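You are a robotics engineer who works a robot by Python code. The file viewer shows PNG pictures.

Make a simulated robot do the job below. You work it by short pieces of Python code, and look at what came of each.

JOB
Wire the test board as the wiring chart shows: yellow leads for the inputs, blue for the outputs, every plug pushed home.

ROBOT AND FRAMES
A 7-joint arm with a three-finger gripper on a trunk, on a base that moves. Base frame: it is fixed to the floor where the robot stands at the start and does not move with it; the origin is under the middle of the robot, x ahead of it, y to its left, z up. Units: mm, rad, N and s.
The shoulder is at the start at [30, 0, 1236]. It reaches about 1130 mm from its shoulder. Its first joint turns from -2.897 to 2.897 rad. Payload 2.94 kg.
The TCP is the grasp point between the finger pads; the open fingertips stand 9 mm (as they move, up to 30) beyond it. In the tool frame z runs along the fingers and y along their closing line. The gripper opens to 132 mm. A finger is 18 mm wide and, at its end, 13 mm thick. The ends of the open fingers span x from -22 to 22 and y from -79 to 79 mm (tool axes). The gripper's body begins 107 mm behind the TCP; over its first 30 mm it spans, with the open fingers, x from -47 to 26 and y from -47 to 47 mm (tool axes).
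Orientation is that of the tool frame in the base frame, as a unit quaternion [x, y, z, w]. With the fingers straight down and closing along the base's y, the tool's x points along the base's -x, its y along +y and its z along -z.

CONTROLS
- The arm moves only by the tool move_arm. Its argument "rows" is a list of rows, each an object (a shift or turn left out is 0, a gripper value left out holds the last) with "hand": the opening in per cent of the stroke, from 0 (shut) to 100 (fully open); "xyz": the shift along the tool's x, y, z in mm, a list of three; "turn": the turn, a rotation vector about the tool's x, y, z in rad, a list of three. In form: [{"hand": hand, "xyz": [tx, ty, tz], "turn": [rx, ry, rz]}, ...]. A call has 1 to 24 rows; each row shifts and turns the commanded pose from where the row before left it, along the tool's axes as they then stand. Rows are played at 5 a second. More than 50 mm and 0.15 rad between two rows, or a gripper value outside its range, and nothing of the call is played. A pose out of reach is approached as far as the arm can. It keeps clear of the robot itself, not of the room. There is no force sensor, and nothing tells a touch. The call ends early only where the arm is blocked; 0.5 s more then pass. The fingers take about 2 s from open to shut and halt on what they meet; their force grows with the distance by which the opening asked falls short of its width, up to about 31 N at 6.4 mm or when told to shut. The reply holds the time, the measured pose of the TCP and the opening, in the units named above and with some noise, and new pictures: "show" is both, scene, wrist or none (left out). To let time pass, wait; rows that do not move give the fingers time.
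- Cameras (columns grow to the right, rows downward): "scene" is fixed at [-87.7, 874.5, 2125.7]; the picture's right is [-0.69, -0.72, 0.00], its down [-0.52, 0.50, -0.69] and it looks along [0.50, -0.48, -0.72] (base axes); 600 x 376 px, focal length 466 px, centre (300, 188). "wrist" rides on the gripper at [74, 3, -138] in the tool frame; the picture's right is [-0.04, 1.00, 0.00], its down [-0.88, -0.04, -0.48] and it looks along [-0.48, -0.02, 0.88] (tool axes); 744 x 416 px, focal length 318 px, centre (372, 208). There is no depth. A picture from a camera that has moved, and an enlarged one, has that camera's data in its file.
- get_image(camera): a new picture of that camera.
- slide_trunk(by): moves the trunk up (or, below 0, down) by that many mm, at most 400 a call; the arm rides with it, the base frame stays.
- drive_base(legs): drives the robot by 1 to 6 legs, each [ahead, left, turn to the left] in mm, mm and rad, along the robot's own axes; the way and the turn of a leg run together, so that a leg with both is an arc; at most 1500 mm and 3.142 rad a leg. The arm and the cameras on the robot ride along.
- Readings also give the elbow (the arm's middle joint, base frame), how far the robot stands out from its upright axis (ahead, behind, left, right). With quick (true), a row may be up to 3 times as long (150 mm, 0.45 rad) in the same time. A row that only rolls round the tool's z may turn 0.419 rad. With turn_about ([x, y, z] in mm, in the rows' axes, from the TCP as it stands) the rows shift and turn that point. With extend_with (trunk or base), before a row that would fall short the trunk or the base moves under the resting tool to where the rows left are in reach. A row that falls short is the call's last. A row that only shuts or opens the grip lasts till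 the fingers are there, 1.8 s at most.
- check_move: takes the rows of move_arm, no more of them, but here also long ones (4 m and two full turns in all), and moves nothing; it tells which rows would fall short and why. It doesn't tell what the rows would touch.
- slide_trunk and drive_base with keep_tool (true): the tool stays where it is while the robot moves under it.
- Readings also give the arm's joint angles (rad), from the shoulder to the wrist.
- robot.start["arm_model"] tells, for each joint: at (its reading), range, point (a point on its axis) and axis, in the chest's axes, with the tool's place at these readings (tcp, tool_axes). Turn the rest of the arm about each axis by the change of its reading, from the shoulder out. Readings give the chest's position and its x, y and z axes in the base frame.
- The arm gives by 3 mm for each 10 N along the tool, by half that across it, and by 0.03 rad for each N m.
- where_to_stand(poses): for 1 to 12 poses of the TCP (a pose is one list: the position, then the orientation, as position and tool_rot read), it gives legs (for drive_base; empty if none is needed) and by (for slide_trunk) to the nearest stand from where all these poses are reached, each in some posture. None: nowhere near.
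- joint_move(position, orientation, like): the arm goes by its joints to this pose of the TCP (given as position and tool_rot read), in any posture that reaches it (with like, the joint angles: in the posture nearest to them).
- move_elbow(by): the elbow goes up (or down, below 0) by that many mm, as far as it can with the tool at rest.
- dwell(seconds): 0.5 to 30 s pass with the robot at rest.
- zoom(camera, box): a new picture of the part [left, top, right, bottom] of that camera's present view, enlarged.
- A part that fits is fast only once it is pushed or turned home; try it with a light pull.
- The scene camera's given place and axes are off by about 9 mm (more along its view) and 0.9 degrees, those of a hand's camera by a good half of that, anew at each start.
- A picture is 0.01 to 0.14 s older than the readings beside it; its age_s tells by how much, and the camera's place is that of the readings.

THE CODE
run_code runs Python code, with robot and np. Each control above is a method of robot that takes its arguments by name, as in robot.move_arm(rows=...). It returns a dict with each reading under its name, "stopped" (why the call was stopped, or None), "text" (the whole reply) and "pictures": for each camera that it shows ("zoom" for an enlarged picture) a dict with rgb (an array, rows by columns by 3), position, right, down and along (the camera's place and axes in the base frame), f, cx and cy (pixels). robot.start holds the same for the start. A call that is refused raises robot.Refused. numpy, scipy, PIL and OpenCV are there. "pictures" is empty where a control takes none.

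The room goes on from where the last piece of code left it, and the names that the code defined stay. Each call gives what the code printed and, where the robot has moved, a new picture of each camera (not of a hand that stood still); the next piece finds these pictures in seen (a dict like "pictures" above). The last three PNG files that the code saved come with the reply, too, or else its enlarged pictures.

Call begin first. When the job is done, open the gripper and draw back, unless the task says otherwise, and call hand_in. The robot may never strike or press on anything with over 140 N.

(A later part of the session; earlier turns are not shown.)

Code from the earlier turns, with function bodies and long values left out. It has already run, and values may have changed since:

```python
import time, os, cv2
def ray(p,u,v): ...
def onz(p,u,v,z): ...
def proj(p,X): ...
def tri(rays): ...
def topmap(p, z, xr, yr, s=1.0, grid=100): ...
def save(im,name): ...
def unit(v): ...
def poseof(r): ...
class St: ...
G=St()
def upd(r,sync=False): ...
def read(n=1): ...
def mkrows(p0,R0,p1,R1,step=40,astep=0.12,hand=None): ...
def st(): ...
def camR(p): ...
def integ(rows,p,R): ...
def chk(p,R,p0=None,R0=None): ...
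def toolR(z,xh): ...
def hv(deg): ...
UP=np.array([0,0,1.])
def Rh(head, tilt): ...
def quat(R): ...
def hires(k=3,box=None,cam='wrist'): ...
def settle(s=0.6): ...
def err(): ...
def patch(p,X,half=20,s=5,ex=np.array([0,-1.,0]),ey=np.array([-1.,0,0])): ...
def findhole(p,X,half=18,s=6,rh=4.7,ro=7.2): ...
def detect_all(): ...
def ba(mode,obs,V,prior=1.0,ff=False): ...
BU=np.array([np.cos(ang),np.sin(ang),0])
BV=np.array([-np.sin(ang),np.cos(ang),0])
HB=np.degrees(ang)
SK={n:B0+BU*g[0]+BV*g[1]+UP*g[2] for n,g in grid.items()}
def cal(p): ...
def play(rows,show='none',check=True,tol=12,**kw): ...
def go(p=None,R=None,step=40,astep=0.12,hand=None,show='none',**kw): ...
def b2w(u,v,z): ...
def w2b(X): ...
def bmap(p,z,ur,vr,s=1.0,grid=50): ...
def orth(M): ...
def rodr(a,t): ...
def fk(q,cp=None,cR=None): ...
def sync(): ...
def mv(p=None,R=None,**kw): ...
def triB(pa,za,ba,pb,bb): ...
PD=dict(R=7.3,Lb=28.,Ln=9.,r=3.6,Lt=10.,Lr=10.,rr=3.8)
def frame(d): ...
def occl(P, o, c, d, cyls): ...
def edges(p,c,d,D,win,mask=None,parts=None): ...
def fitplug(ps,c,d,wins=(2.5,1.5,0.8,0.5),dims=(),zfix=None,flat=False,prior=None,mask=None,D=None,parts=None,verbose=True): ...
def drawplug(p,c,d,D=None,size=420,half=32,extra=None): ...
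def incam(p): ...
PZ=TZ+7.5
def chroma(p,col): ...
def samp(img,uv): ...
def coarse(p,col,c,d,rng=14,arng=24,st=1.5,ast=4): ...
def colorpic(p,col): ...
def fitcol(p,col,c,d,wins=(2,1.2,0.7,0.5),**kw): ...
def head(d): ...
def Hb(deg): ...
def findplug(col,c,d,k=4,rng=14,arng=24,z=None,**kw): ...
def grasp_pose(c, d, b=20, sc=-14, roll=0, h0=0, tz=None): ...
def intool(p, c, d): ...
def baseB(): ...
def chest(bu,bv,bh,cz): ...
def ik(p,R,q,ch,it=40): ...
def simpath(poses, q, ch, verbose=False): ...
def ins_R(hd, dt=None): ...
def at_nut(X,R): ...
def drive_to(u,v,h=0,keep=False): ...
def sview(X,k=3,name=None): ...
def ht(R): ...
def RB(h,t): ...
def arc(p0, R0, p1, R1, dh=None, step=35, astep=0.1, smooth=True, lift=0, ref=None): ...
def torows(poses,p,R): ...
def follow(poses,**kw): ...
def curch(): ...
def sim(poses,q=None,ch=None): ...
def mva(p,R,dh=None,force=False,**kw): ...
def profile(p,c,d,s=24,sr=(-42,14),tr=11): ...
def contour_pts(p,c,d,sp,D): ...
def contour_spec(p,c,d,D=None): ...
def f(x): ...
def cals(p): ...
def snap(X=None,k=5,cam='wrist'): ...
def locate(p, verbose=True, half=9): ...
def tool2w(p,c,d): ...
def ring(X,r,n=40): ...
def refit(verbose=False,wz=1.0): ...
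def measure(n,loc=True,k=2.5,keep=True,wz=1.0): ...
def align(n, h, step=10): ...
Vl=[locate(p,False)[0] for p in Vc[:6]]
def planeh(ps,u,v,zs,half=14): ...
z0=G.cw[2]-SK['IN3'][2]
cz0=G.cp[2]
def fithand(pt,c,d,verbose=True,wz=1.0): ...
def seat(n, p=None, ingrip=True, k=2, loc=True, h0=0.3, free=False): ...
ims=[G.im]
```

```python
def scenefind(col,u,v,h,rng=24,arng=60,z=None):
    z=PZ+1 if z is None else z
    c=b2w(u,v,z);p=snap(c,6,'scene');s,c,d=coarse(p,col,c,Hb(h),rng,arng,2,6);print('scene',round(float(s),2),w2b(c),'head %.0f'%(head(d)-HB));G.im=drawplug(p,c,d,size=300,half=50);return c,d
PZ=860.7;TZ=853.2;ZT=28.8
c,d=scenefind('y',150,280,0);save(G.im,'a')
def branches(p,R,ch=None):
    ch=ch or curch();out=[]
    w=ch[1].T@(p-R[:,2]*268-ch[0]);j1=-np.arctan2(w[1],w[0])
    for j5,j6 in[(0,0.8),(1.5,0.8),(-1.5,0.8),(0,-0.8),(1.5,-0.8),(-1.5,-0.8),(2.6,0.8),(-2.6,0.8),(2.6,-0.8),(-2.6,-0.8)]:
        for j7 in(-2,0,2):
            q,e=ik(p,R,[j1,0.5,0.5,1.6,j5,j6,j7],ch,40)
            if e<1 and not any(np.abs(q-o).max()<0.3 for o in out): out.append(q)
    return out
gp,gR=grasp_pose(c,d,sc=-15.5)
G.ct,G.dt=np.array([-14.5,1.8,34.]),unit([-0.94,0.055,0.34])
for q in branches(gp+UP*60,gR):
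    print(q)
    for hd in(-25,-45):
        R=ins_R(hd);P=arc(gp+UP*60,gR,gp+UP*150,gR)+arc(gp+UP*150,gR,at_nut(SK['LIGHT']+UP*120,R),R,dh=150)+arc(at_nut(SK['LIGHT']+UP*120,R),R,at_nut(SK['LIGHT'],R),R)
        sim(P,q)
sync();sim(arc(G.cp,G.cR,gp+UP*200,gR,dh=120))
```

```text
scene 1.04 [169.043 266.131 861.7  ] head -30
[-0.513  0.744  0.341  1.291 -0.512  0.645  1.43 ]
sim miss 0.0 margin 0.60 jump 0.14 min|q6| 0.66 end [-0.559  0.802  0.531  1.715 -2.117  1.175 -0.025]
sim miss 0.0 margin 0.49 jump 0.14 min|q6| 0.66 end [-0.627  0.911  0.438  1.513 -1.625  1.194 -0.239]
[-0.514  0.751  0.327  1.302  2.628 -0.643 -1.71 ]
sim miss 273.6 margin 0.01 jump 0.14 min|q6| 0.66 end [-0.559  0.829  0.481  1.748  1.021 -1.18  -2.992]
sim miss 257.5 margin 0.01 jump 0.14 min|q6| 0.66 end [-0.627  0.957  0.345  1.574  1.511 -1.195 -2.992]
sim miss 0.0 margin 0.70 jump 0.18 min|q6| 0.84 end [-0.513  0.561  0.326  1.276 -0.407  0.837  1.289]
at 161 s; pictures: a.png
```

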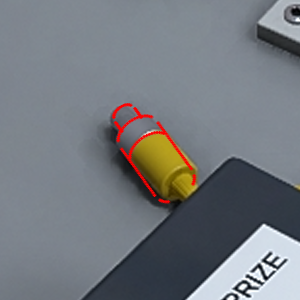

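```python
lib10=r'''
def target_in_tool(b=20,along=25.0):
    a=np.radians(b);d=np.array([-np.cos(a),0,np.sin(a)]);n=np.array([np.sin(a),0,np.cos(a)])
    off=22*np.sin(a)+29.0*np.cos(a)-7.5;s=along-27.3*np.tan(np.radians(20))   # s: nut ahead of the x=0 line
    return d*(off*np.tan(a)+s)+n*off+np.array([0,0.7,0]),d
def look_plug(col,c,d,k=5,rng=3,arng=6,z=None,flat=True):
    z=(c-d*14)[2] if z is None else z
    p=snap(c-d*10,k);s,c,d=coarse(p,col,c,d,rng,arng,1.5 if rng>4 else 0.75,4 if arng>8 else 2)
    c,d=fitcol(p,col,c,d,zfix=z,flat=flat,verbose=False)
    d0=d.copy()
    c,d,_=fitplug([p],c,d,wins=(0.9,0.6,0.5,0.4),prior=lambda c2,d2:[((c2-d2*14)[2]-z)/0.7,(d2[2]-d0[2])/(0.01 if flat else 0.1)])
    ct,dt=intool(p,c,d);G.im=drawplug(p,c,d,size=330,half=30)
    print('score %.2f'%s,'nut',w2b(c),'head %.1f pitch %.1f'%(head(d)-HB,np.degrees(np.arcsin(d[2]))),'in tool',ct,dt)
    return c,d,ct,dt
def grasp_from(ct,dt,b=20,along=25.0):
    cw=G.p+G.R@ct;dw=G.R@dt;R=Rh(head(dw),b);c0,d0=target_in_tool(b,along);return cw-R@c0,R
def descend(col,c,d,hand=20,rng=14,arng=24,b=20,along=25.0):
    ims=[]
    c,d,ct,dt=look_plug(col,c,d,3,rng,arng,z=PZ);ims.append(G.im)
    gp,gR=grasp_from(ct,dt,b,along);mv(gp+UP*14,gR,hand=hand,step=25,astep=0.1);settle()
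    c,d,ct,dt=look_plug(col,c,d,5,4.5,6);ims.append(G.im)
    gp,gR=grasp_from(ct,dt,b,along);mv(gp+UP*3,gR,step=8);settle()
    c,d,ct,dt=look_plug(col,c,d);ims.append(G.im)
    gp,gR=grasp_from(ct,dt,b,along);print('last step',gp-G.p);mv(gp-UP*0.7,G.R,step=3);settle();err()
    c,d,ct,dt=look_plug(col,c,d);ims.append(G.im);c0,d0=target_in_tool(b,along);n=np.array([d0[2],0,-d0[0]])
    print('too high by %.2f, along %.2f, side %.2f'%((ct-c0)@n,(ct-c0)@d0,(ct-dt*18-c0)[1]))
    G.ct,G.dt=ct,dt;G.ims=ims;return c,d
def close_lift(h=25):
    play([{'hand':13}]);play([{'hand':0}]);settle(0.5)
    go(G.cp+UP*h,step=10);settle(0.5);G.inside=False
    G.ct=G.ct+np.array([0,1.7-G.ct[1],0]);G.dt=unit([G.dt[0],0.05,G.dt[2]])
    p,c,d=refit();G.ct,G.dt=c,d;G.im=drawplug(incam(p),c,d,size=330,half=24);print('opening',G.r['opening'])
def hover(c,d,h=60,b=20):
    R=Rh(head(d),b);return c-R@target_in_tool(b)[0]+UP*h,R
'''
exec(lib10)
print(target_in_tool())
hp,hR=hover(c,d)
mva(G.p+UP*60,G.R)
mva(hp+UP*120,hR,dh=100,astep=0.14,step=45);mva(hp,hR);settle();st()
c,d=descend('y',c,d)
save(np.hstack(G.ims),'a');save(sview(c,4),'b')
```

```text
(array([-14.155,   0.7  ,  34.178]), array([-0.94 ,  0.   ,  0.342]))
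sim miss 0.0 margin 0.66 jump 0.18 min|q6| 1.28 end [0.632 0.295 0.598 1.903 1.345 1.296 0.423]
sim miss 0.0 margin 0.68 jump 0.11 min|q6| 0.80 end [-0.511  0.584  0.33   1.283 -0.419  0.805  1.305]
sim miss 0.0 margin 0.80 jump 0.05 min|q6| 0.63 end [-0.506  0.729  0.346  1.31  -0.514  0.631  1.428]
t 169.6 p [817.9 -21.4 949.3] z [ 0.329 -0.1   -0.939] x [-0.896  0.281 -0.344] open 25.0 q [-0.511  0.661  0.473  1.23  -0.51   0.646  1.428] elb [484.8, -216.0, 1474.4] base [191.2, -458.6, 0.221] trunk [-300.0, 240.0]
inliers [(103, 119)]
score 1.15 nut [168.727 267.898 859.926] head -24.9 pitch 0.4 in tool [ 8.019  1.28  91.218] [-0.938  0.09   0.335]
inliers [(98, 117)]
score 1.13 nut [168.206 267.794 860.312] head -24.8 pitch 0.1 in tool [-7.985  0.821 47.027] [-0.941  0.001  0.337]
inliers [(96, 113)]
score 1.13 nut [167.878 267.751 860.918] head -24.8 pitch 0.5 in tool [-13.3    0.66  37.55] [-0.943  0.002  0.334]
last step [ 0.35  -0.144 -3.444]
meas-cmd [-0.45   0.944 -1.556] rot [0. 0. 0.]
inliers [(96, 113)]
score 1.12 nut [168.209 267.153 861.214] head -24.9 pitch 0.3 in tool [-14.94    0.714  33.522] [-0.941  0.001  0.337]
too high by -0.88, along 0.51, side -0.00
at 174 s; pictures: scene, wrist, a.png, b.png
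```

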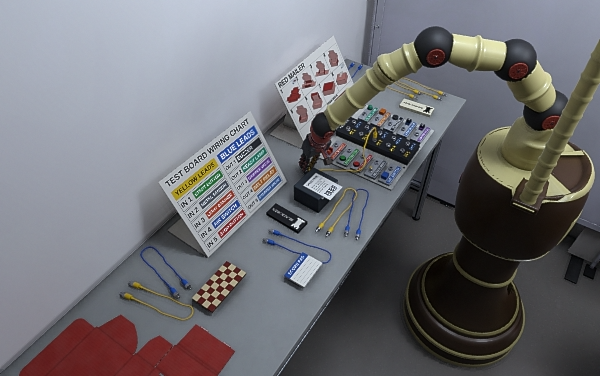

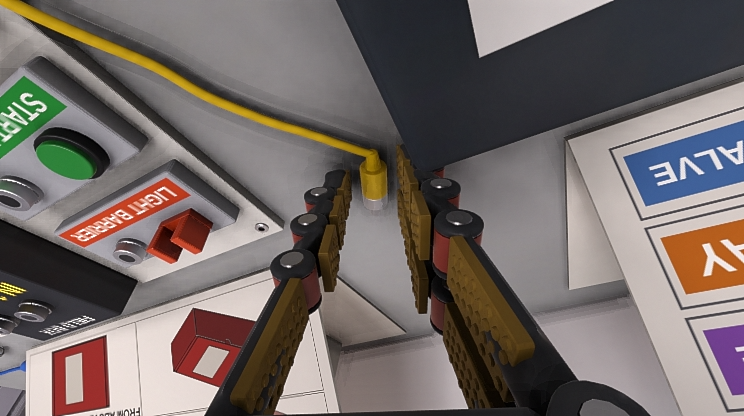

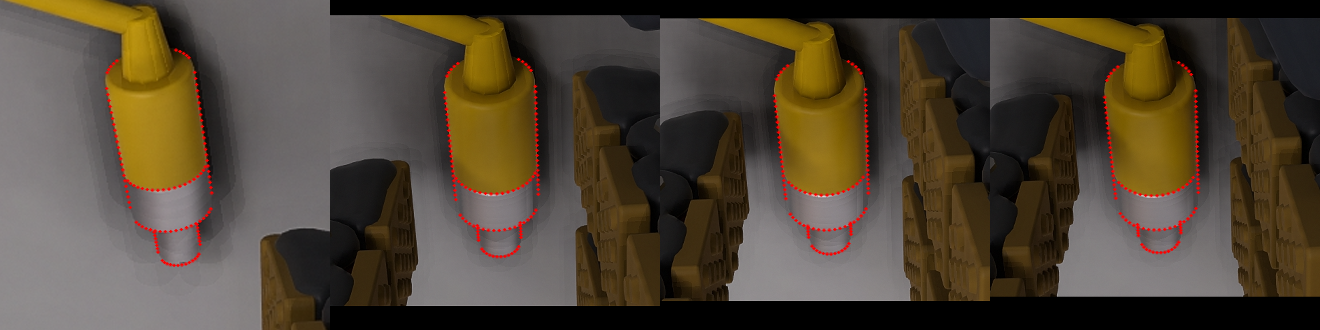

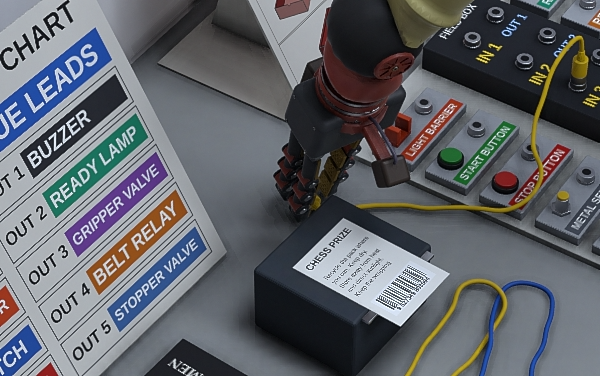

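```python
go(G.cp+UP*0.5);close_lift(25);save(G.im,'a')
def t2(pa,a,pb,b):
    X,e=tri([ray(pa,*a),ray(pb,*b)]);return np.round(w2b(X),1),round(e[0],2)
rows_=[]
for pv in (Vl[0],Vl[1],Vl[2],Vl[5]):
    rows_.append(np.hstack([patch(pv,b2w(u,v,890),25,2.6,-BV,-BU) for u,v in[(120,165),(60,165),(0,165),(-60,165),(-120,165),(120,-165),(60,-165),(0,-165),(-60,-165),(-120,-165)]]))
    print(w2b(pv['position']))
save(np.vstack(rows_),'b')
zs_=np.arange(875,912,0.5)
for nm,u,v,ps in[('start',60,165,[1,5]),('stop',0,165,[1,5]),('light',120,165,[0,1]),('metal',-60,165,[2,5]),('lamp',120,-165,[0,4]),('relay',60,-165,[4,5]),('buzz',0,-165,[4,5])]: print(nm,planeh([Vl[i] for i in ps],u,v,zs_,13))
```

```text
inliers [(32, 113)]
in hand [-14.049   2.307  33.928] [-0.937  0.107  0.333] moved [0.891 0.607 0.406]
opening 14.0
[ -78.78     5.338 1238.526]
[-131.458    7.125 1162.385]
[ -44.383  -22.45  1204.314]
[ -42.371  -41.641 1243.349]
start (np.float64(897.0), 0.255)
stop (np.float64(878.5), 0.534)
light (np.float64(893.0), 0.762)
metal (np.float64(875.0), 0.136)
lamp (np.float64(875.0), 0.873)
relay (np.float64(875.0), 0.653)
buzz (np.float64(875.0), 0.793)
at 178 s; pictures: scene, wrist, a.png, b.png
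```

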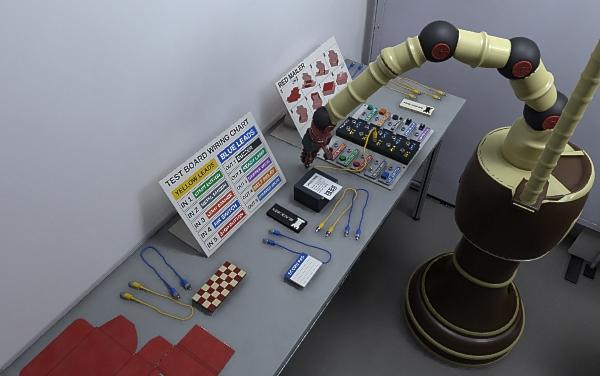

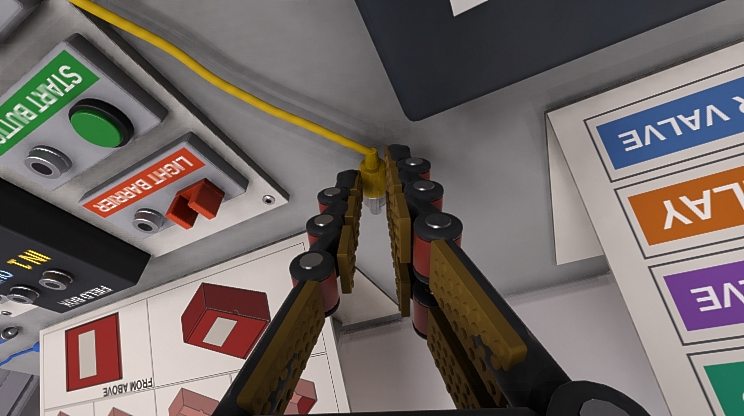

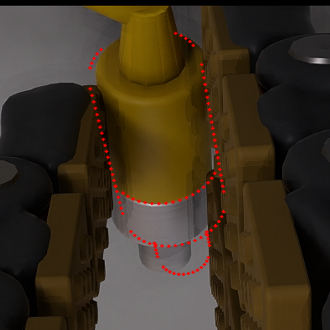

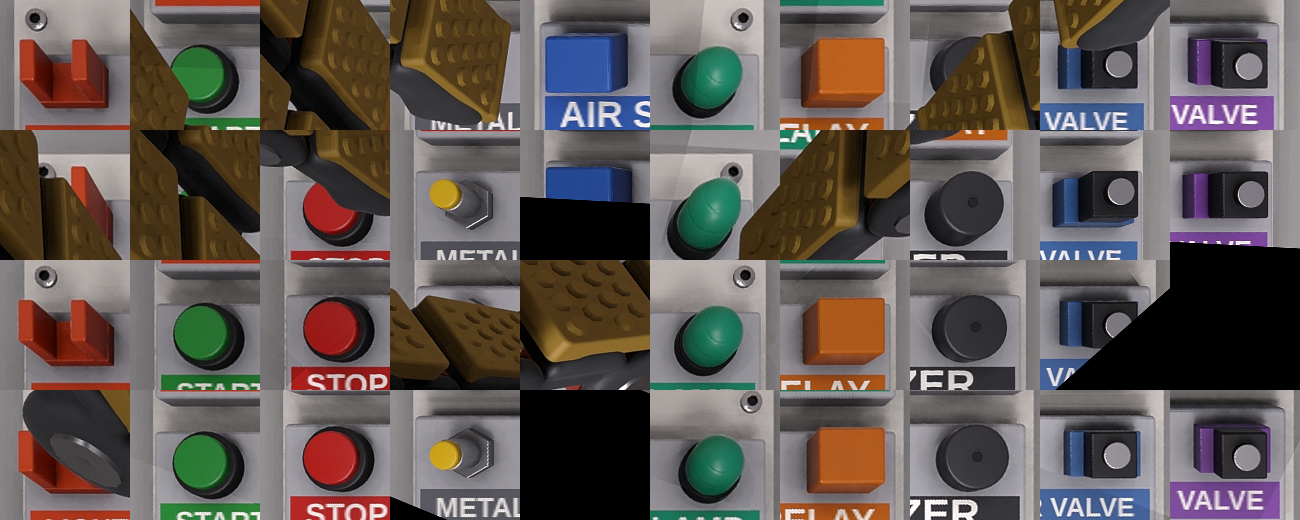

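```python
lib11=r'''
def edgescore(p,c,d,sp,wts):
    P,T=contour_pts(p,c,d,sp,PD);uv=proj(p,P);t=proj(p,P+T*0.1)-uv;t/=np.linalg.norm(t,axis=1)[:,None];n=np.stack([-t[:,1],t[:,0]],1)
    a=np.stack([samp(p['lg'][k],uv+n*1.2)-samp(p['lg'][k],uv-n*1.2) for k in range(3)],1)
    return (np.minimum(np.linalg.norm(a,axis=1),0.22)*wts).sum()/wts.sum()/0.22
def fithand(pt,c,d,verbose=True,wz=1.0,search=True):
    c0,d0=c.copy(),d.copy();v=unit(c0-pt['position']);n=unit(np.cross(d0,[0,1,0]));w=unit(np.cross(v,[0,1,0]))
    def mk(pp,P,E):
        q=P-c0;s=q@d0;y=P[:,1]-0.8
        m=(s>0.4)|(abs(y)<6.2)
        if G.inside: m&=(s<0.4)
        return m*1.0
    if search:
        f=np.log(cv2.GaussianBlur(pt['rgb'].astype(np.float32),(0,0),1.0)+12);pt['lg']=[np.ascontiguousarray(f[...,k]) for k in range(3)]
        sp=contour_spec(pt,c0,d0);P,_=contour_pts(pt,c0,d0,sp,PD);m=mk(pt,P,None)>0;sp=[a for a,k in zip(sp,m) if k];wts=np.ones(len(sp))
        best=(-1,)
        for yaw in np.arange(-0.06,0.101,0.02):
            dd=unit([d0[0],yaw,d0[2]])
            for ym in np.arange(0.0,1.61,0.4):
                for a in np.arange(-1.5,1.51,0.25):
                    cc=c0+w*a;cc[1]=ym+yaw*18;s=edgescore(pt,cc,dd,sp,wts)
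                    if s>best[0]: best=(s,cc,dd)
        c0,d0=best[1],best[2]
    def pr(c2,d2): return [(c2-c0)@v/0.15*wz,d2@n/0.004*wz,(c2[1]-18*d2[1]-0.8)/0.5]
    return fitplug([pt],c0,d0,wins=(0.5,0.4,0.4),mask=mk,prior=pr,verbose=verbose)[:2]
def close_lift(h=25):
    play([{'hand':13}]);play([{'hand':0}]);settle(0.5)
    go(G.cp+UP*h,step=10);settle(0.5);G.inside=False
    p,c,d=refit();G.ct,G.dt=c,d;G.im=drawplug(incam(p),c,d,size=330,half=24);print('opening',G.r['opening'])
'''
exec(lib11)
G.ct,G.dt=np.array([-14.94,0.714,33.522]),unit([-0.941,0.001,0.337])
p,c,d=refit();G.ct,G.dt=c,d;ims=[drawplug(incam(p),c,d,size=376,half=24)]
mva(G.p+UP*70-BU*40-BV*30,G.R,step=20)
R=ins_R(-20)
mva(at_nut(b2w(110,150,1030),R),R,dh=170,ref=G.ct,astep=0.12);settle(1);st()
ims.append(sview(b2w(40,150,950),3));save(np.hstack(ims),'a')
```

```text
inliers [(46, 113)]
in hand [-14.146   0.522  33.996] [-0.941  0.005  0.339] moved [ 0.794 -0.192  0.474]
sim miss 0.0 margin 0.82 jump 0.15 min|q6| 0.53 end [-0.49   0.537  0.414  1.491 -0.553  0.542  1.38 ]
sim miss 0.0 margin 0.66 jump 0.19 min|q6| 0.53 end [-0.591  0.396  0.595  1.869 -2.098  1.071 -0.247]
t 189.7 p [ 783.6 -150.3 1052.6] z [ 0.932 -0.116 -0.344] x [ 0.34  -0.051  0.939] open 0.0 q [-0.597  0.309  0.742  1.772 -2.079  1.049 -0.283] elb [413.0, -243.0, 1524.2] base [191.2, -458.6, 0.221] trunk [-300.0, 240.0]
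at 190 s; pictures: scene, wrist, a.png
```

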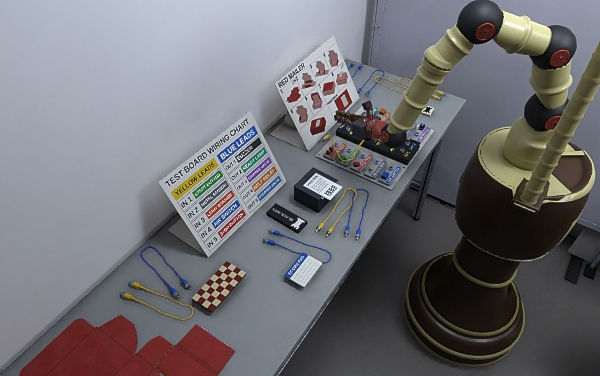

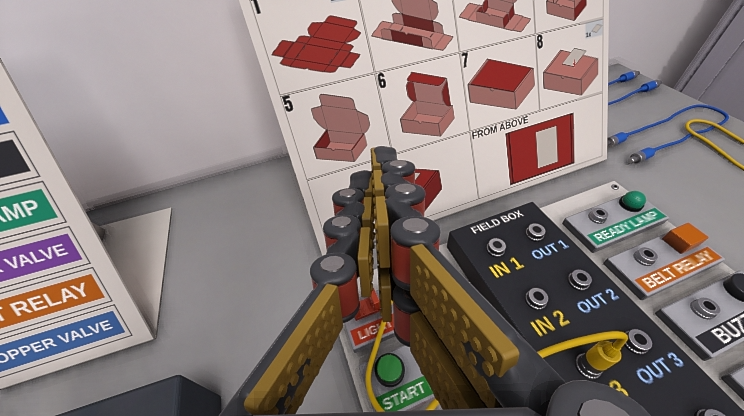

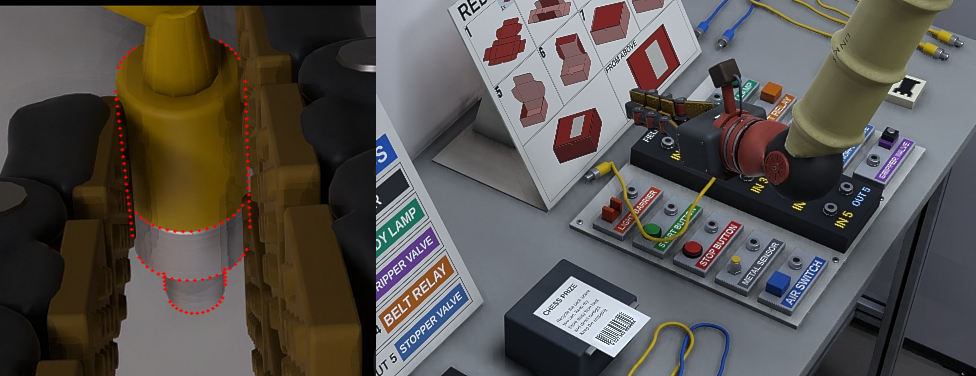

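```python
play([{'hand':60}])
mva(G.p+UP*40-BU*30,G.R)
mva(b2w(110,200,1020),RB(0,-10),dh=-160,astep=0.14);settle();st()
T1=cal(hires(3));T1,_,_=locate(T1)
save(bmap(T1,860,(-100,300),(-50,350),2.2),'a');save(sview(b2w(150,180,880),6),'b')
```

```text
sim miss 0.0 margin 0.63 jump 0.11 min|q6| 1.05 end [-0.63   0.269  0.61   1.937 -2.036  1.052 -0.297]
sim miss 0.0 margin 0.51 jump 0.16 min|q6| 1.03 end [-0.292  0.714  0.288  1.195  0.06   1.111  0.259]
t 199.2 p [ 798.9 -106.1 1018.5] z [-0.166 -0.037 -0.985] x [-0.96 -0.22  0.17] open 78.8 q [-0.298  0.674  0.333  1.192  0.056  1.101  0.265] elb [525.2, -281.2, 1498.1] base [191.2, -458.6, 0.221] trunk [-300.0, 240.0]
locate ['IN1', 'OUT1', 'READY', 'IN2', 'OUT2', 'START', 'BELT', 'OUT3', 'STOP'] corr [ 0.844  0.755  0.19  -0.988 -0.582  0.461] rms mm 0.01
at 199 s; pictures: scene, wrist, a.png, b.png
```

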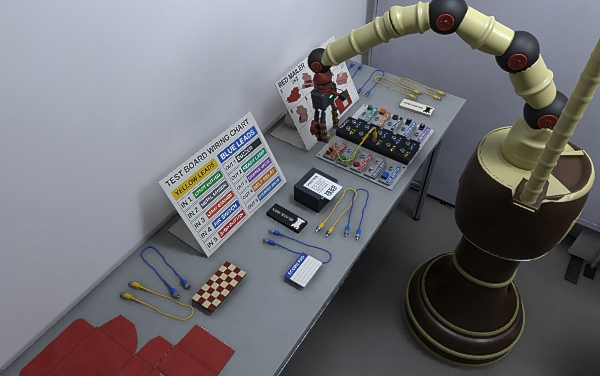

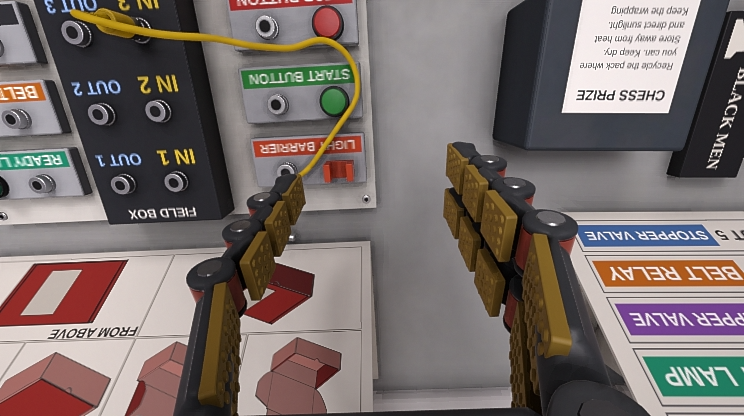

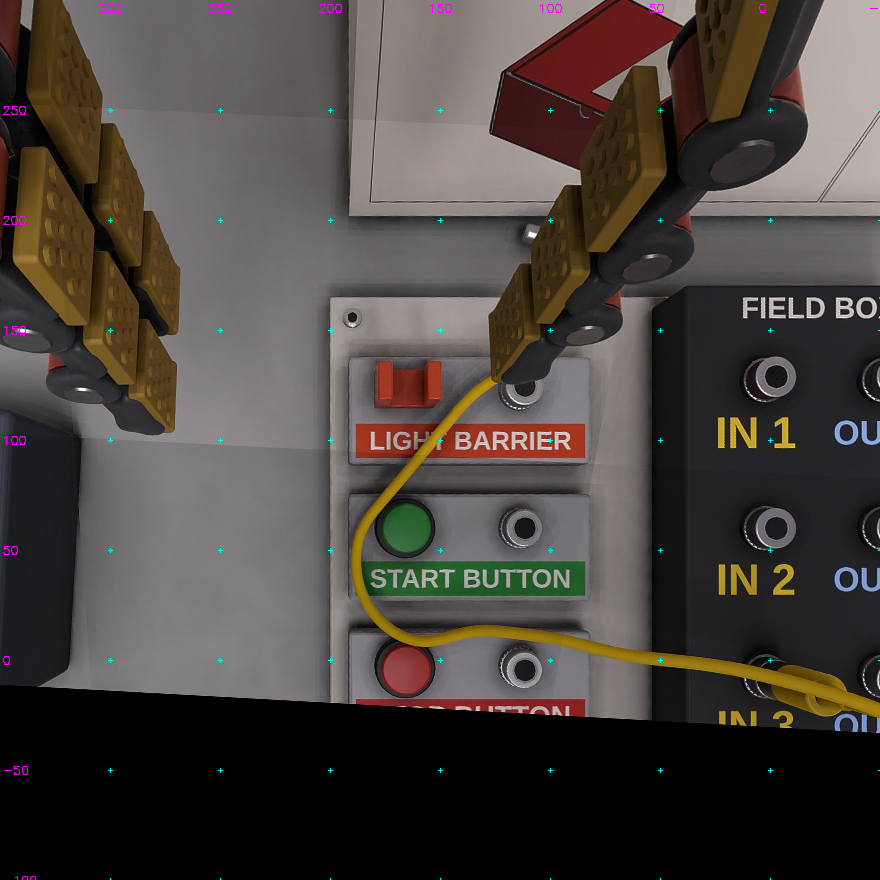

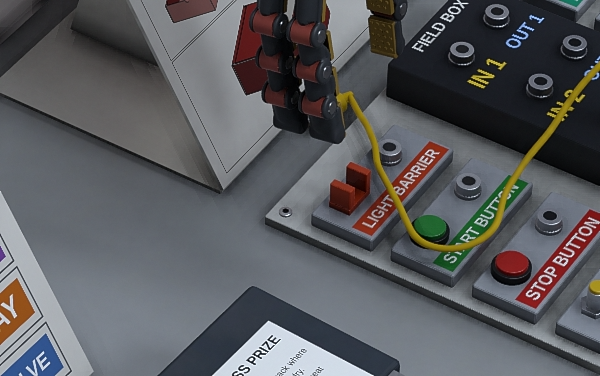

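```python
mva(b2w(100,95,1020),RB(0,0),hand=None) if False else mva(b2w(100,95,1020),RB(0,-3));settle();
T2=cal(hires(3));T2,_,_=locate(T2)
save(bmap(T2,862,(50,260),(0,260),4,grid=20),'a');save(sview(b2w(170,100,880),6),'b')
```

```text
sim miss 0.0 margin 0.77 jump 0.07 min|q6| 0.88 end [-0.158  0.526  0.381  1.403  0.015  0.878  0.147]
locate ['OUT1', 'LIGHT', 'READY', 'IN2', 'OUT2', 'START', 'BELT', 'OUT3', 'BUZZ'] corr [-0.124 -0.502  0.235 -2.111 -0.902  0.368] rms mm 0.01
at 201 s; pictures: scene, wrist, a.png, b.png
```

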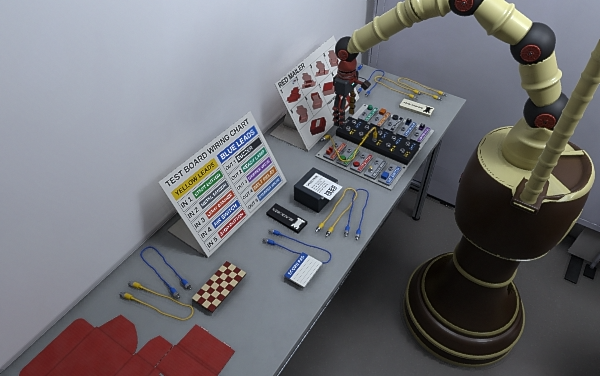

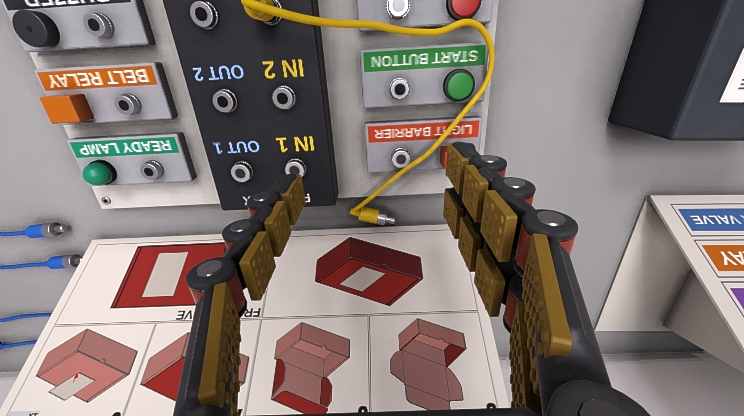

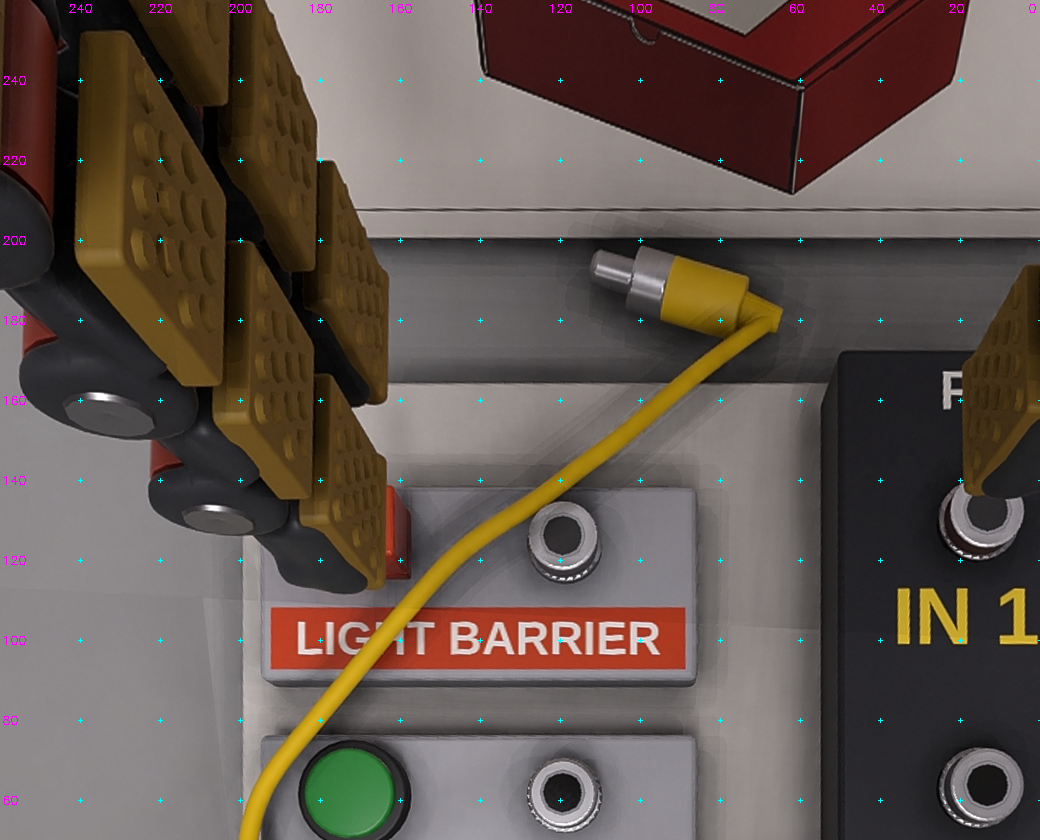

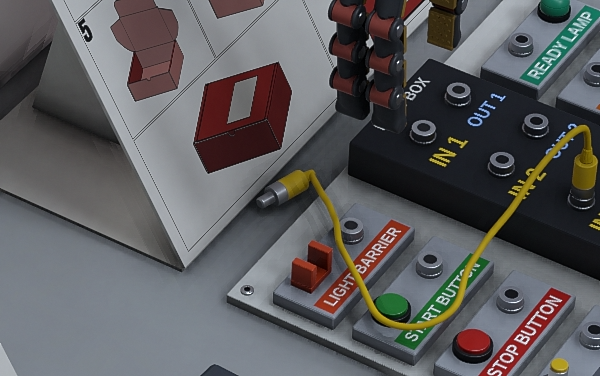

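```python
def cable3d(pa,za,pts,others,col,zr=(853,990)):
    out=[]
    for u,v in pts:
        o=pa['position'];d=unit(b2w(u,v,za)-o);zs=np.arange(*zr,0.5);X=o+d*((zs-o[2])/d[2])[:,None];r=[]
        for p in others:
            s=samp(cv2.GaussianBlur(chroma(p,col),(0,0),1.5),proj(p,X));m=s>0.7*s.max()
            j=s.argmax();lo=hi=j
            while lo>0 and m[lo-1]: lo-=1
            while hi<len(m)-1 and m[hi+1]: hi+=1
            r.append((np.round(w2b(X[(lo+hi)//2]),1).tolist(),(hi-lo)/2,round(float(s.max()),2)))
        print((u,v),r)
Sz=snap(b2w(100,120,880),6,'scene')
cable3d(T2,862,[(175,73),(165,88),(155,100),(145,112),(135,126),(124,143),(100,163),(80,180),(60,195)],[T1,Sz],'y',(853,905))
cable3d(T1,860,[(120,131),(100,150),(80,168),(50,188),(30,186),(12,168),(12,135),(8,100),(2,60)],[T2,Sz],'y',(853,975))
print('plate',planeh([Vl[0],Vl[1],T2,T1],157,189,np.arange(850,870,0.25),7))
```

```text
(175, 73) [([163.6, 75.1, 886.5], np.float64(11.0), 0.03), ([173.8, 73.2, 864.5], np.float64(5.5), 0.37)]
(165, 88) [([168.7, 87.7, 853.5], np.float64(1.0), 0.19), ([160.2, 88.4, 873.0], np.float64(5.0), 0.37)]
(155, 100) [([155.8, 100.0, 860.0], np.float64(14.0), 0.28), ([148.4, 99.9, 878.5], np.float64(4.0), 0.36)]
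(145, 112) [([145.2, 112.0, 861.5], np.float64(17.5), 0.28), ([137.8, 111.2, 881.5], np.float64(4.5), 0.35)]
(135, 126) [([132.2, 125.2, 870.5], np.float64(22.5), 0.27), ([127.3, 123.9, 885.0], np.float64(6.5), 0.37)]
(124, 143) [([116.7, 139.4, 886.5], np.float64(11.5), 0.44), ([116.1, 139.1, 888.5], np.float64(6.0), 0.38)]
(100, 163) [([95.2, 158.3, 884.0], np.float64(11.0), 0.44), ([94.4, 157.6, 887.5], np.float64(5.5), 0.38)]
(80, 180) [([76.6, 174.0, 884.5], np.float64(11.5), 0.44), ([76.1, 173.0, 888.0], np.float64(5.0), 0.37)]
(60, 195) [([58.0, 187.5, 885.5], np.float64(9.0), 0.44), ([57.8, 186.7, 888.0], np.float64(4.5), 0.39)]
(120, 131) [([113.6, 138.9, 893.5], np.float64(11.0), 0.43), ([116.0, 136.0, 881.0], np.float64(11.5), 0.37)]
(100, 150) [([95.8, 155.8, 893.0], np.float64(10.0), 0.42), ([96.7, 154.5, 886.0], np.float64(12.0), 0.39)]
(80, 168) [([78.2, 171.5, 890.0], np.float64(11.0), 0.43), ([78.3, 171.3, 888.0], np.float64(10.0), 0.37)]
(50, 188) [([50.9, 189.4, 886.5], np.float64(9.5), 0.44), ([51.1, 189.6, 890.0], np.float64(6.0), 0.39)]
(30, 186) [([32.9, 187.7, 888.5], np.float64(10.5), 0.45), ([33.4, 187.9, 893.5], np.float64(4.5), 0.38)]
(12, 168) [([16.0, 170.9, 885.0], np.float64(57.5), 0.46), ([18.3, 172.6, 899.5], np.float64(5.0), 0.36)]
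(12, 135) [([29.5, 159.6, 970.5], np.float64(6.0), 0.45), ([19.9, 146.2, 910.0], np.float64(9.5), 0.33)]
(8, 100) [([20.9, 125.2, 935.0], np.float64(50.5), 0.45), ([19.2, 122.0, 925.5], np.float64(6.0), 0.34)]
(2, 60) [([16.4, 95.1, 935.5], np.float64(77.5), 0.45), ([16.1, 94.4, 934.0], np.float64(7.5), 0.36)]
plate (np.float64(862.0), 0.403)
at 201 s; pictures: 613_zoom.png
```

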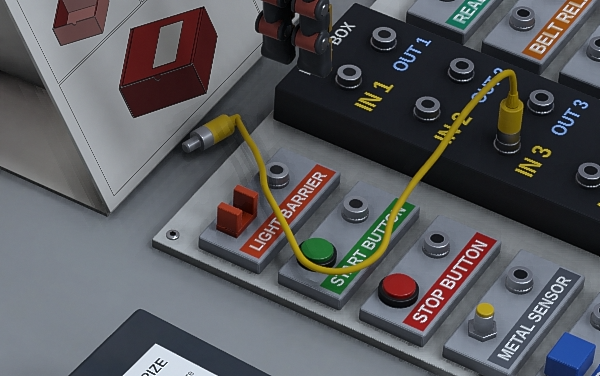

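```python
R=RB(-48,0);tipP=b2w(149.5,98.5,874.2)
mva(tipP+UP*(29+70),R);play([{'hand':11}]);mva(tipP+UP*(29+18),R,step=15);settle()
big=cal(hires(2.5));q,x,ob=locate(big)
off=x[:3];print('true minus read',off, 'tool from camera',tool2w(q,np.zeros(3),np.array([0,0,1.]))[0]-G.p)
tt=tool2w(q,np.array([0,0.7,29.]),np.array([0,0,1.]))[0]
mv(G.p+(tipP+UP*3-tt),R,step=6);settle()
big=cal(hires(2.5));q,x,ob=locate(big);tt=tool2w(q,np.array([0,0.7,29.]),np.array([0,0,1.]))[0];print(w2b(tt))
save(snap(tipP,4)['rgb'],'a');save(sview(tipP,6),'b')
```

```text
sim miss 0.0 margin 0.79 jump 0.10 min|q6| 0.82 end [-0.155  0.686  0.336  1.298  0.004  0.819  0.989]
sim miss 0.0 margin 0.79 jump 0.07 min|q6| 0.75 end [-0.155  0.763  0.337  1.292  0.004  0.746  0.988]
locate ['IN1', 'OUT1', 'LIGHT', 'READY', 'IN2', 'OUT2', 'BELT', 'OUT3', 'BUZZ'] corr [ 1.037 -0.533  0.607 -2.238  0.363  1.077] rms mm 0.01
true minus read [ 1.037 -0.533  0.607] tool from camera [-0.863  0.422  1.284]
locate ['IN1', 'OUT1', 'LIGHT', 'READY', 'IN2', 'OUT2', 'START', 'BELT'] corr [ 0.919  0.618  0.075 -0.453 -0.409 -0.495] rms mm 0.03
[149.977  99.104 876.89 ]
at 209 s; pictures: scene, wrist, a.png, b.png
```

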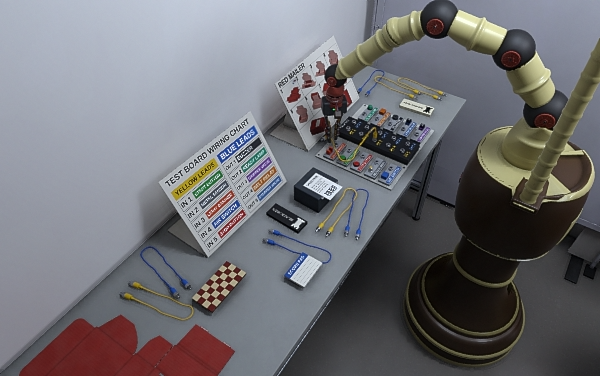

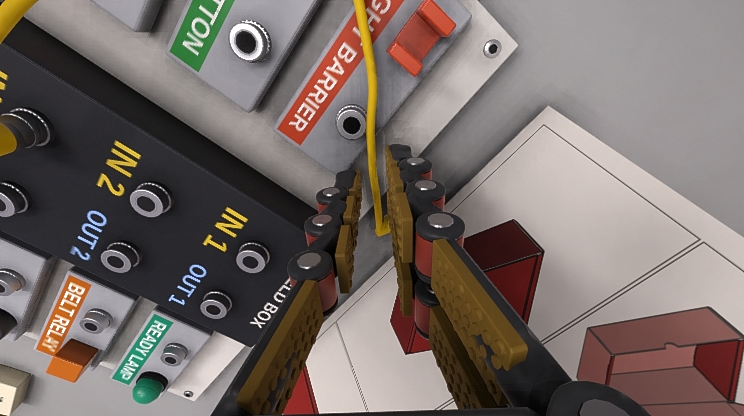

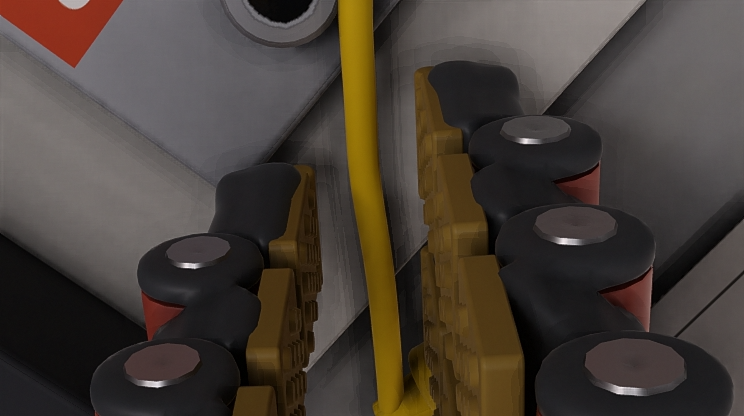

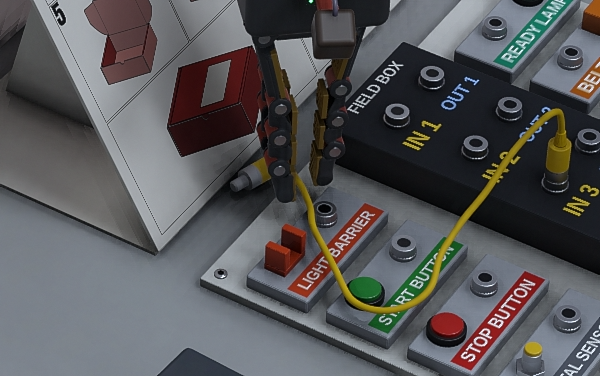

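```python
mv(G.p-UP*3.3,step=3);settle();err()
play([{'hand':0}]);settle(0.5);print(G.r['opening'])
go(G.cp+UP*25-BU*3,step=10);settle(0.5);print(G.r['opening']);ims=[sview(tipP,6)]
if G.r['opening']>1.5:
    go(G.cp+UP*70-BU*25+BV*10,step=15);settle(1);print(G.r['opening']);ims.append(sview(tipP+UP*40,5))
save(np.hstack(ims),'a')
```

```text
meas-cmd [ 0.8 -1.3 -0.6] rot [0. 0. 0.]
0.4
0.0
at 213 s; pictures: scene, wrist, a.png
```

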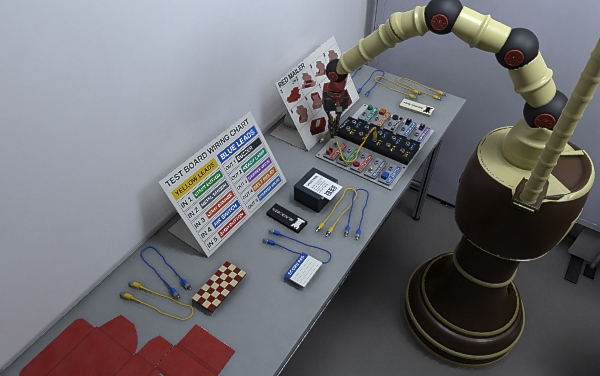

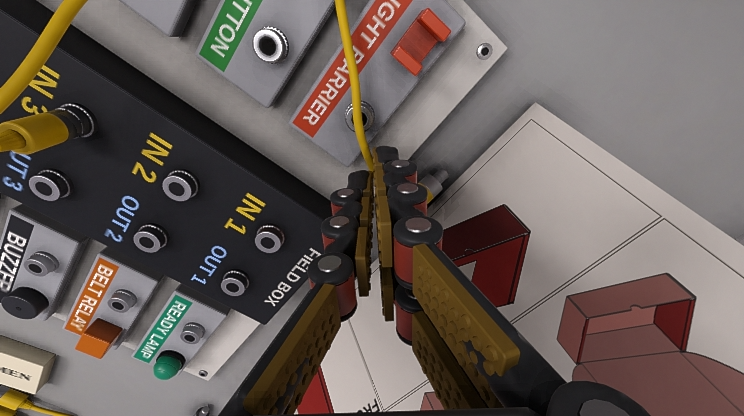

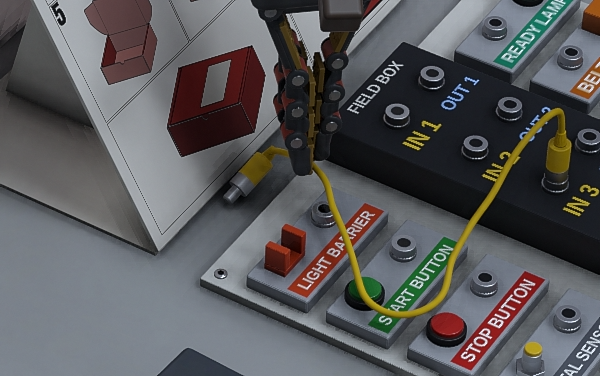

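```python
go(G.cp+UP*60-BU*22+BV*12,step=10);settle(1);ims=[sview(tipP+UP*40,5)]
save(np.hstack(ims),'a')
```

```text
at 216 s; pictures: scene, wrist, a.png
```

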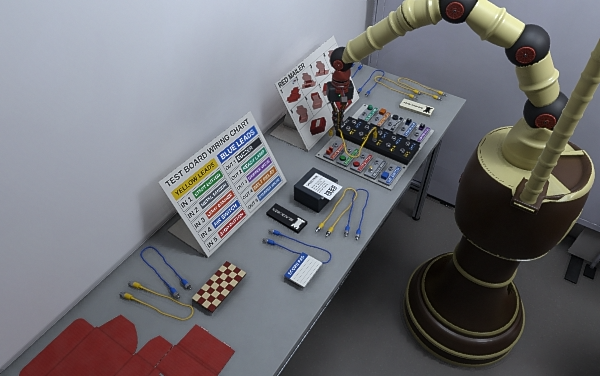

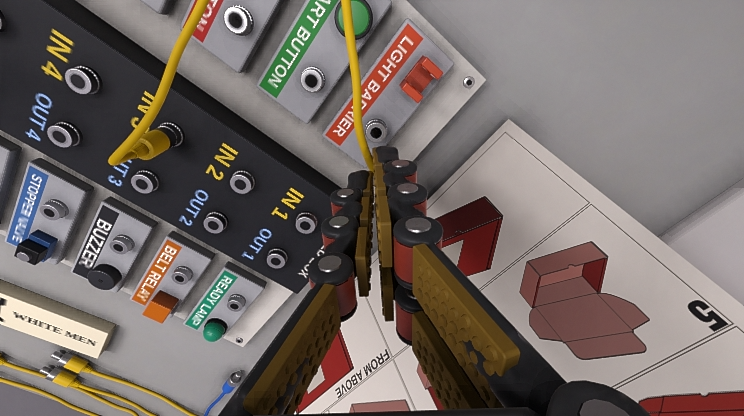

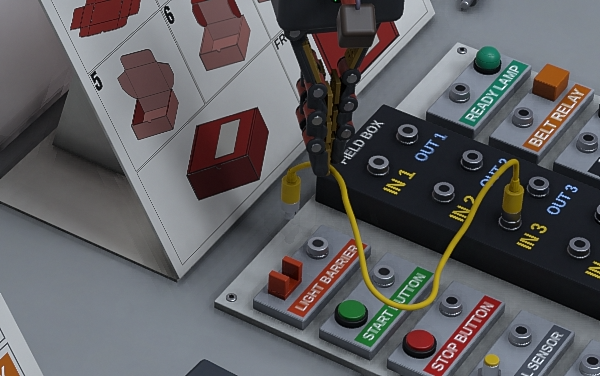

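```python
mva(G.p+UP*35,G.R,step=10)
R=RB(45,0)
mva(b2w(125,245,995+29),R,step=15,astep=0.07);settle(2);ims=[sview(b2w(140,260,920),4)]
mva(b2w(125,245,916+29),R,step=12);settle(1);ims.append(sview(b2w(140,260,920),4))
save(np.hstack(ims),'a')
```

```text
sim miss 0.0 margin 0.82 jump 0.07 min|q6| 0.80 end [-0.178  0.557  0.362  1.369  0.004  0.849  1.012]
sim miss 0.0 margin 0.77 jump 0.06 min|q6| 0.86 end [-0.369  0.652  0.313  1.25   0.003  0.922 -0.419]
sim miss 0.0 margin 0.77 jump 0.06 min|q6| 0.81 end [-0.368  0.76   0.318  1.254  0.004  0.806 -0.422]
at 230 s; pictures: scene, wrist, a.png
```

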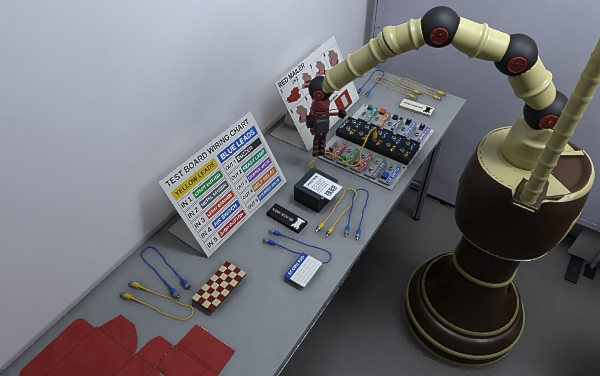

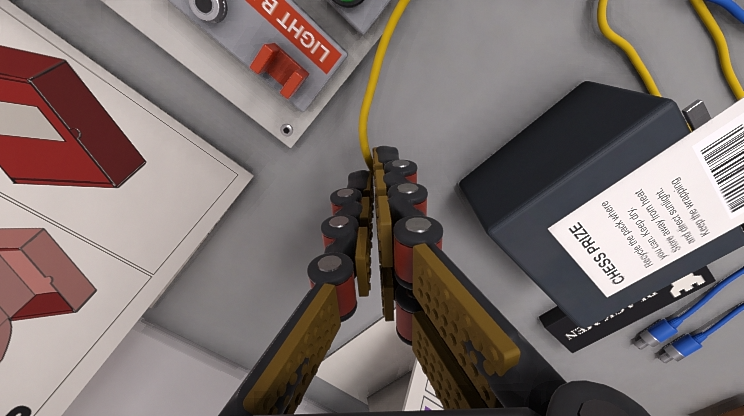

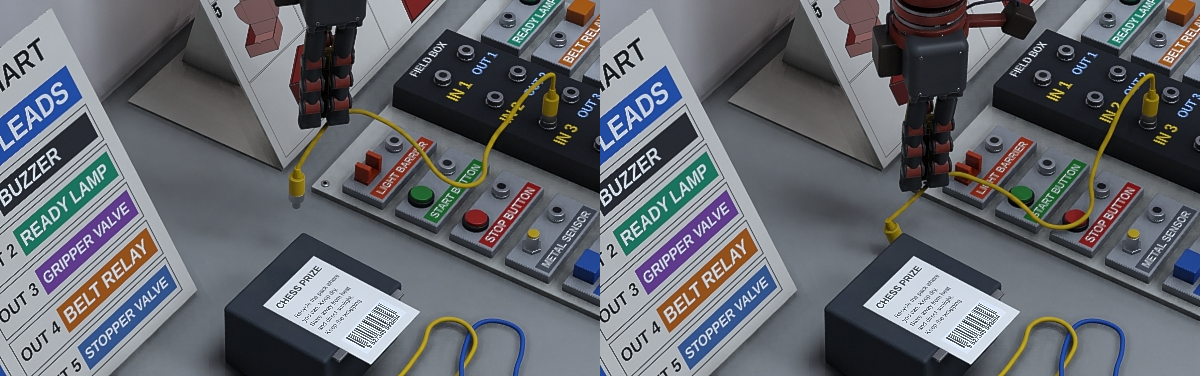

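```python
mv(b2w(112,232,919+29),G.R,step=6);settle(0.5);ims=[sview(b2w(140,260,900),5)]
mv(b2w(95,218,890+29),G.R,step=6);settle(0.5);ims.append(sview(b2w(140,260,900),5))
save(np.hstack(ims),'a')
```

```text
at 234 s; pictures: scene, wrist, a.png
```

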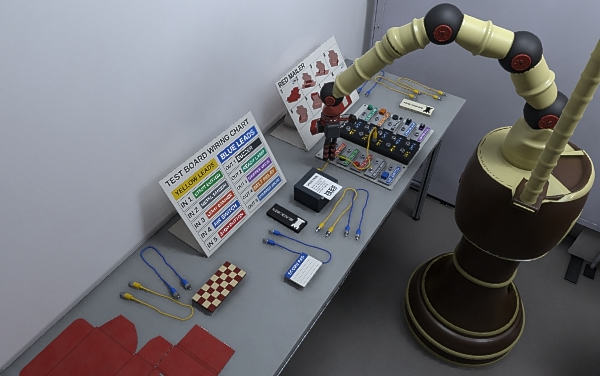

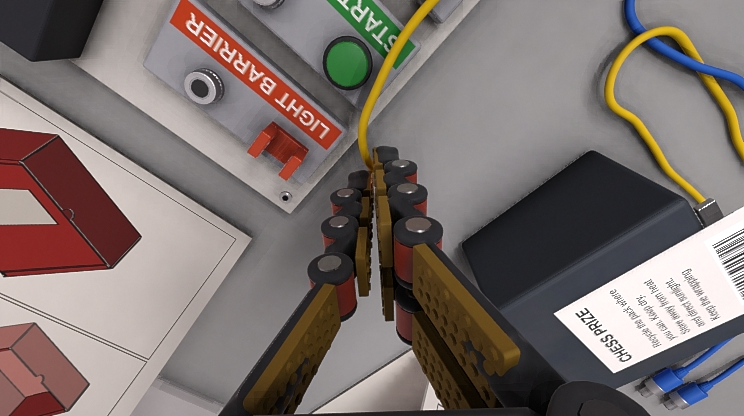

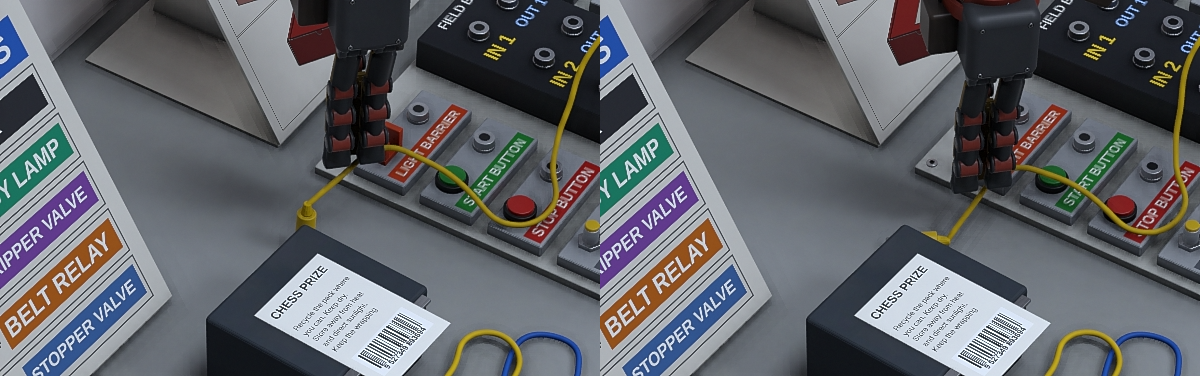

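```python
play([{'hand':14}]);settle(0.5)
mv(G.p+UP*60,step=15);mva(b2w(110,240,1000),RB(20,5));play([{'hand':40}]);settle()
T1=cal(hires(2.5));T1,_,_=locate(T1)
save(bmap(T1,860,(-100,250),(0,350),2.2),'a')
```

```text
sim miss 0.0 margin 0.82 jump 0.10 min|q6| 0.73 end [-0.37   0.582  0.367  1.372  0.002  0.728  0.019]
locate ['IN1', 'LIGHT'] corr [ 0.24   0.355  0.368 -0.465 -0.277  0.316] rms mm 0.00
at 240 s; pictures: scene, wrist, a.png
```

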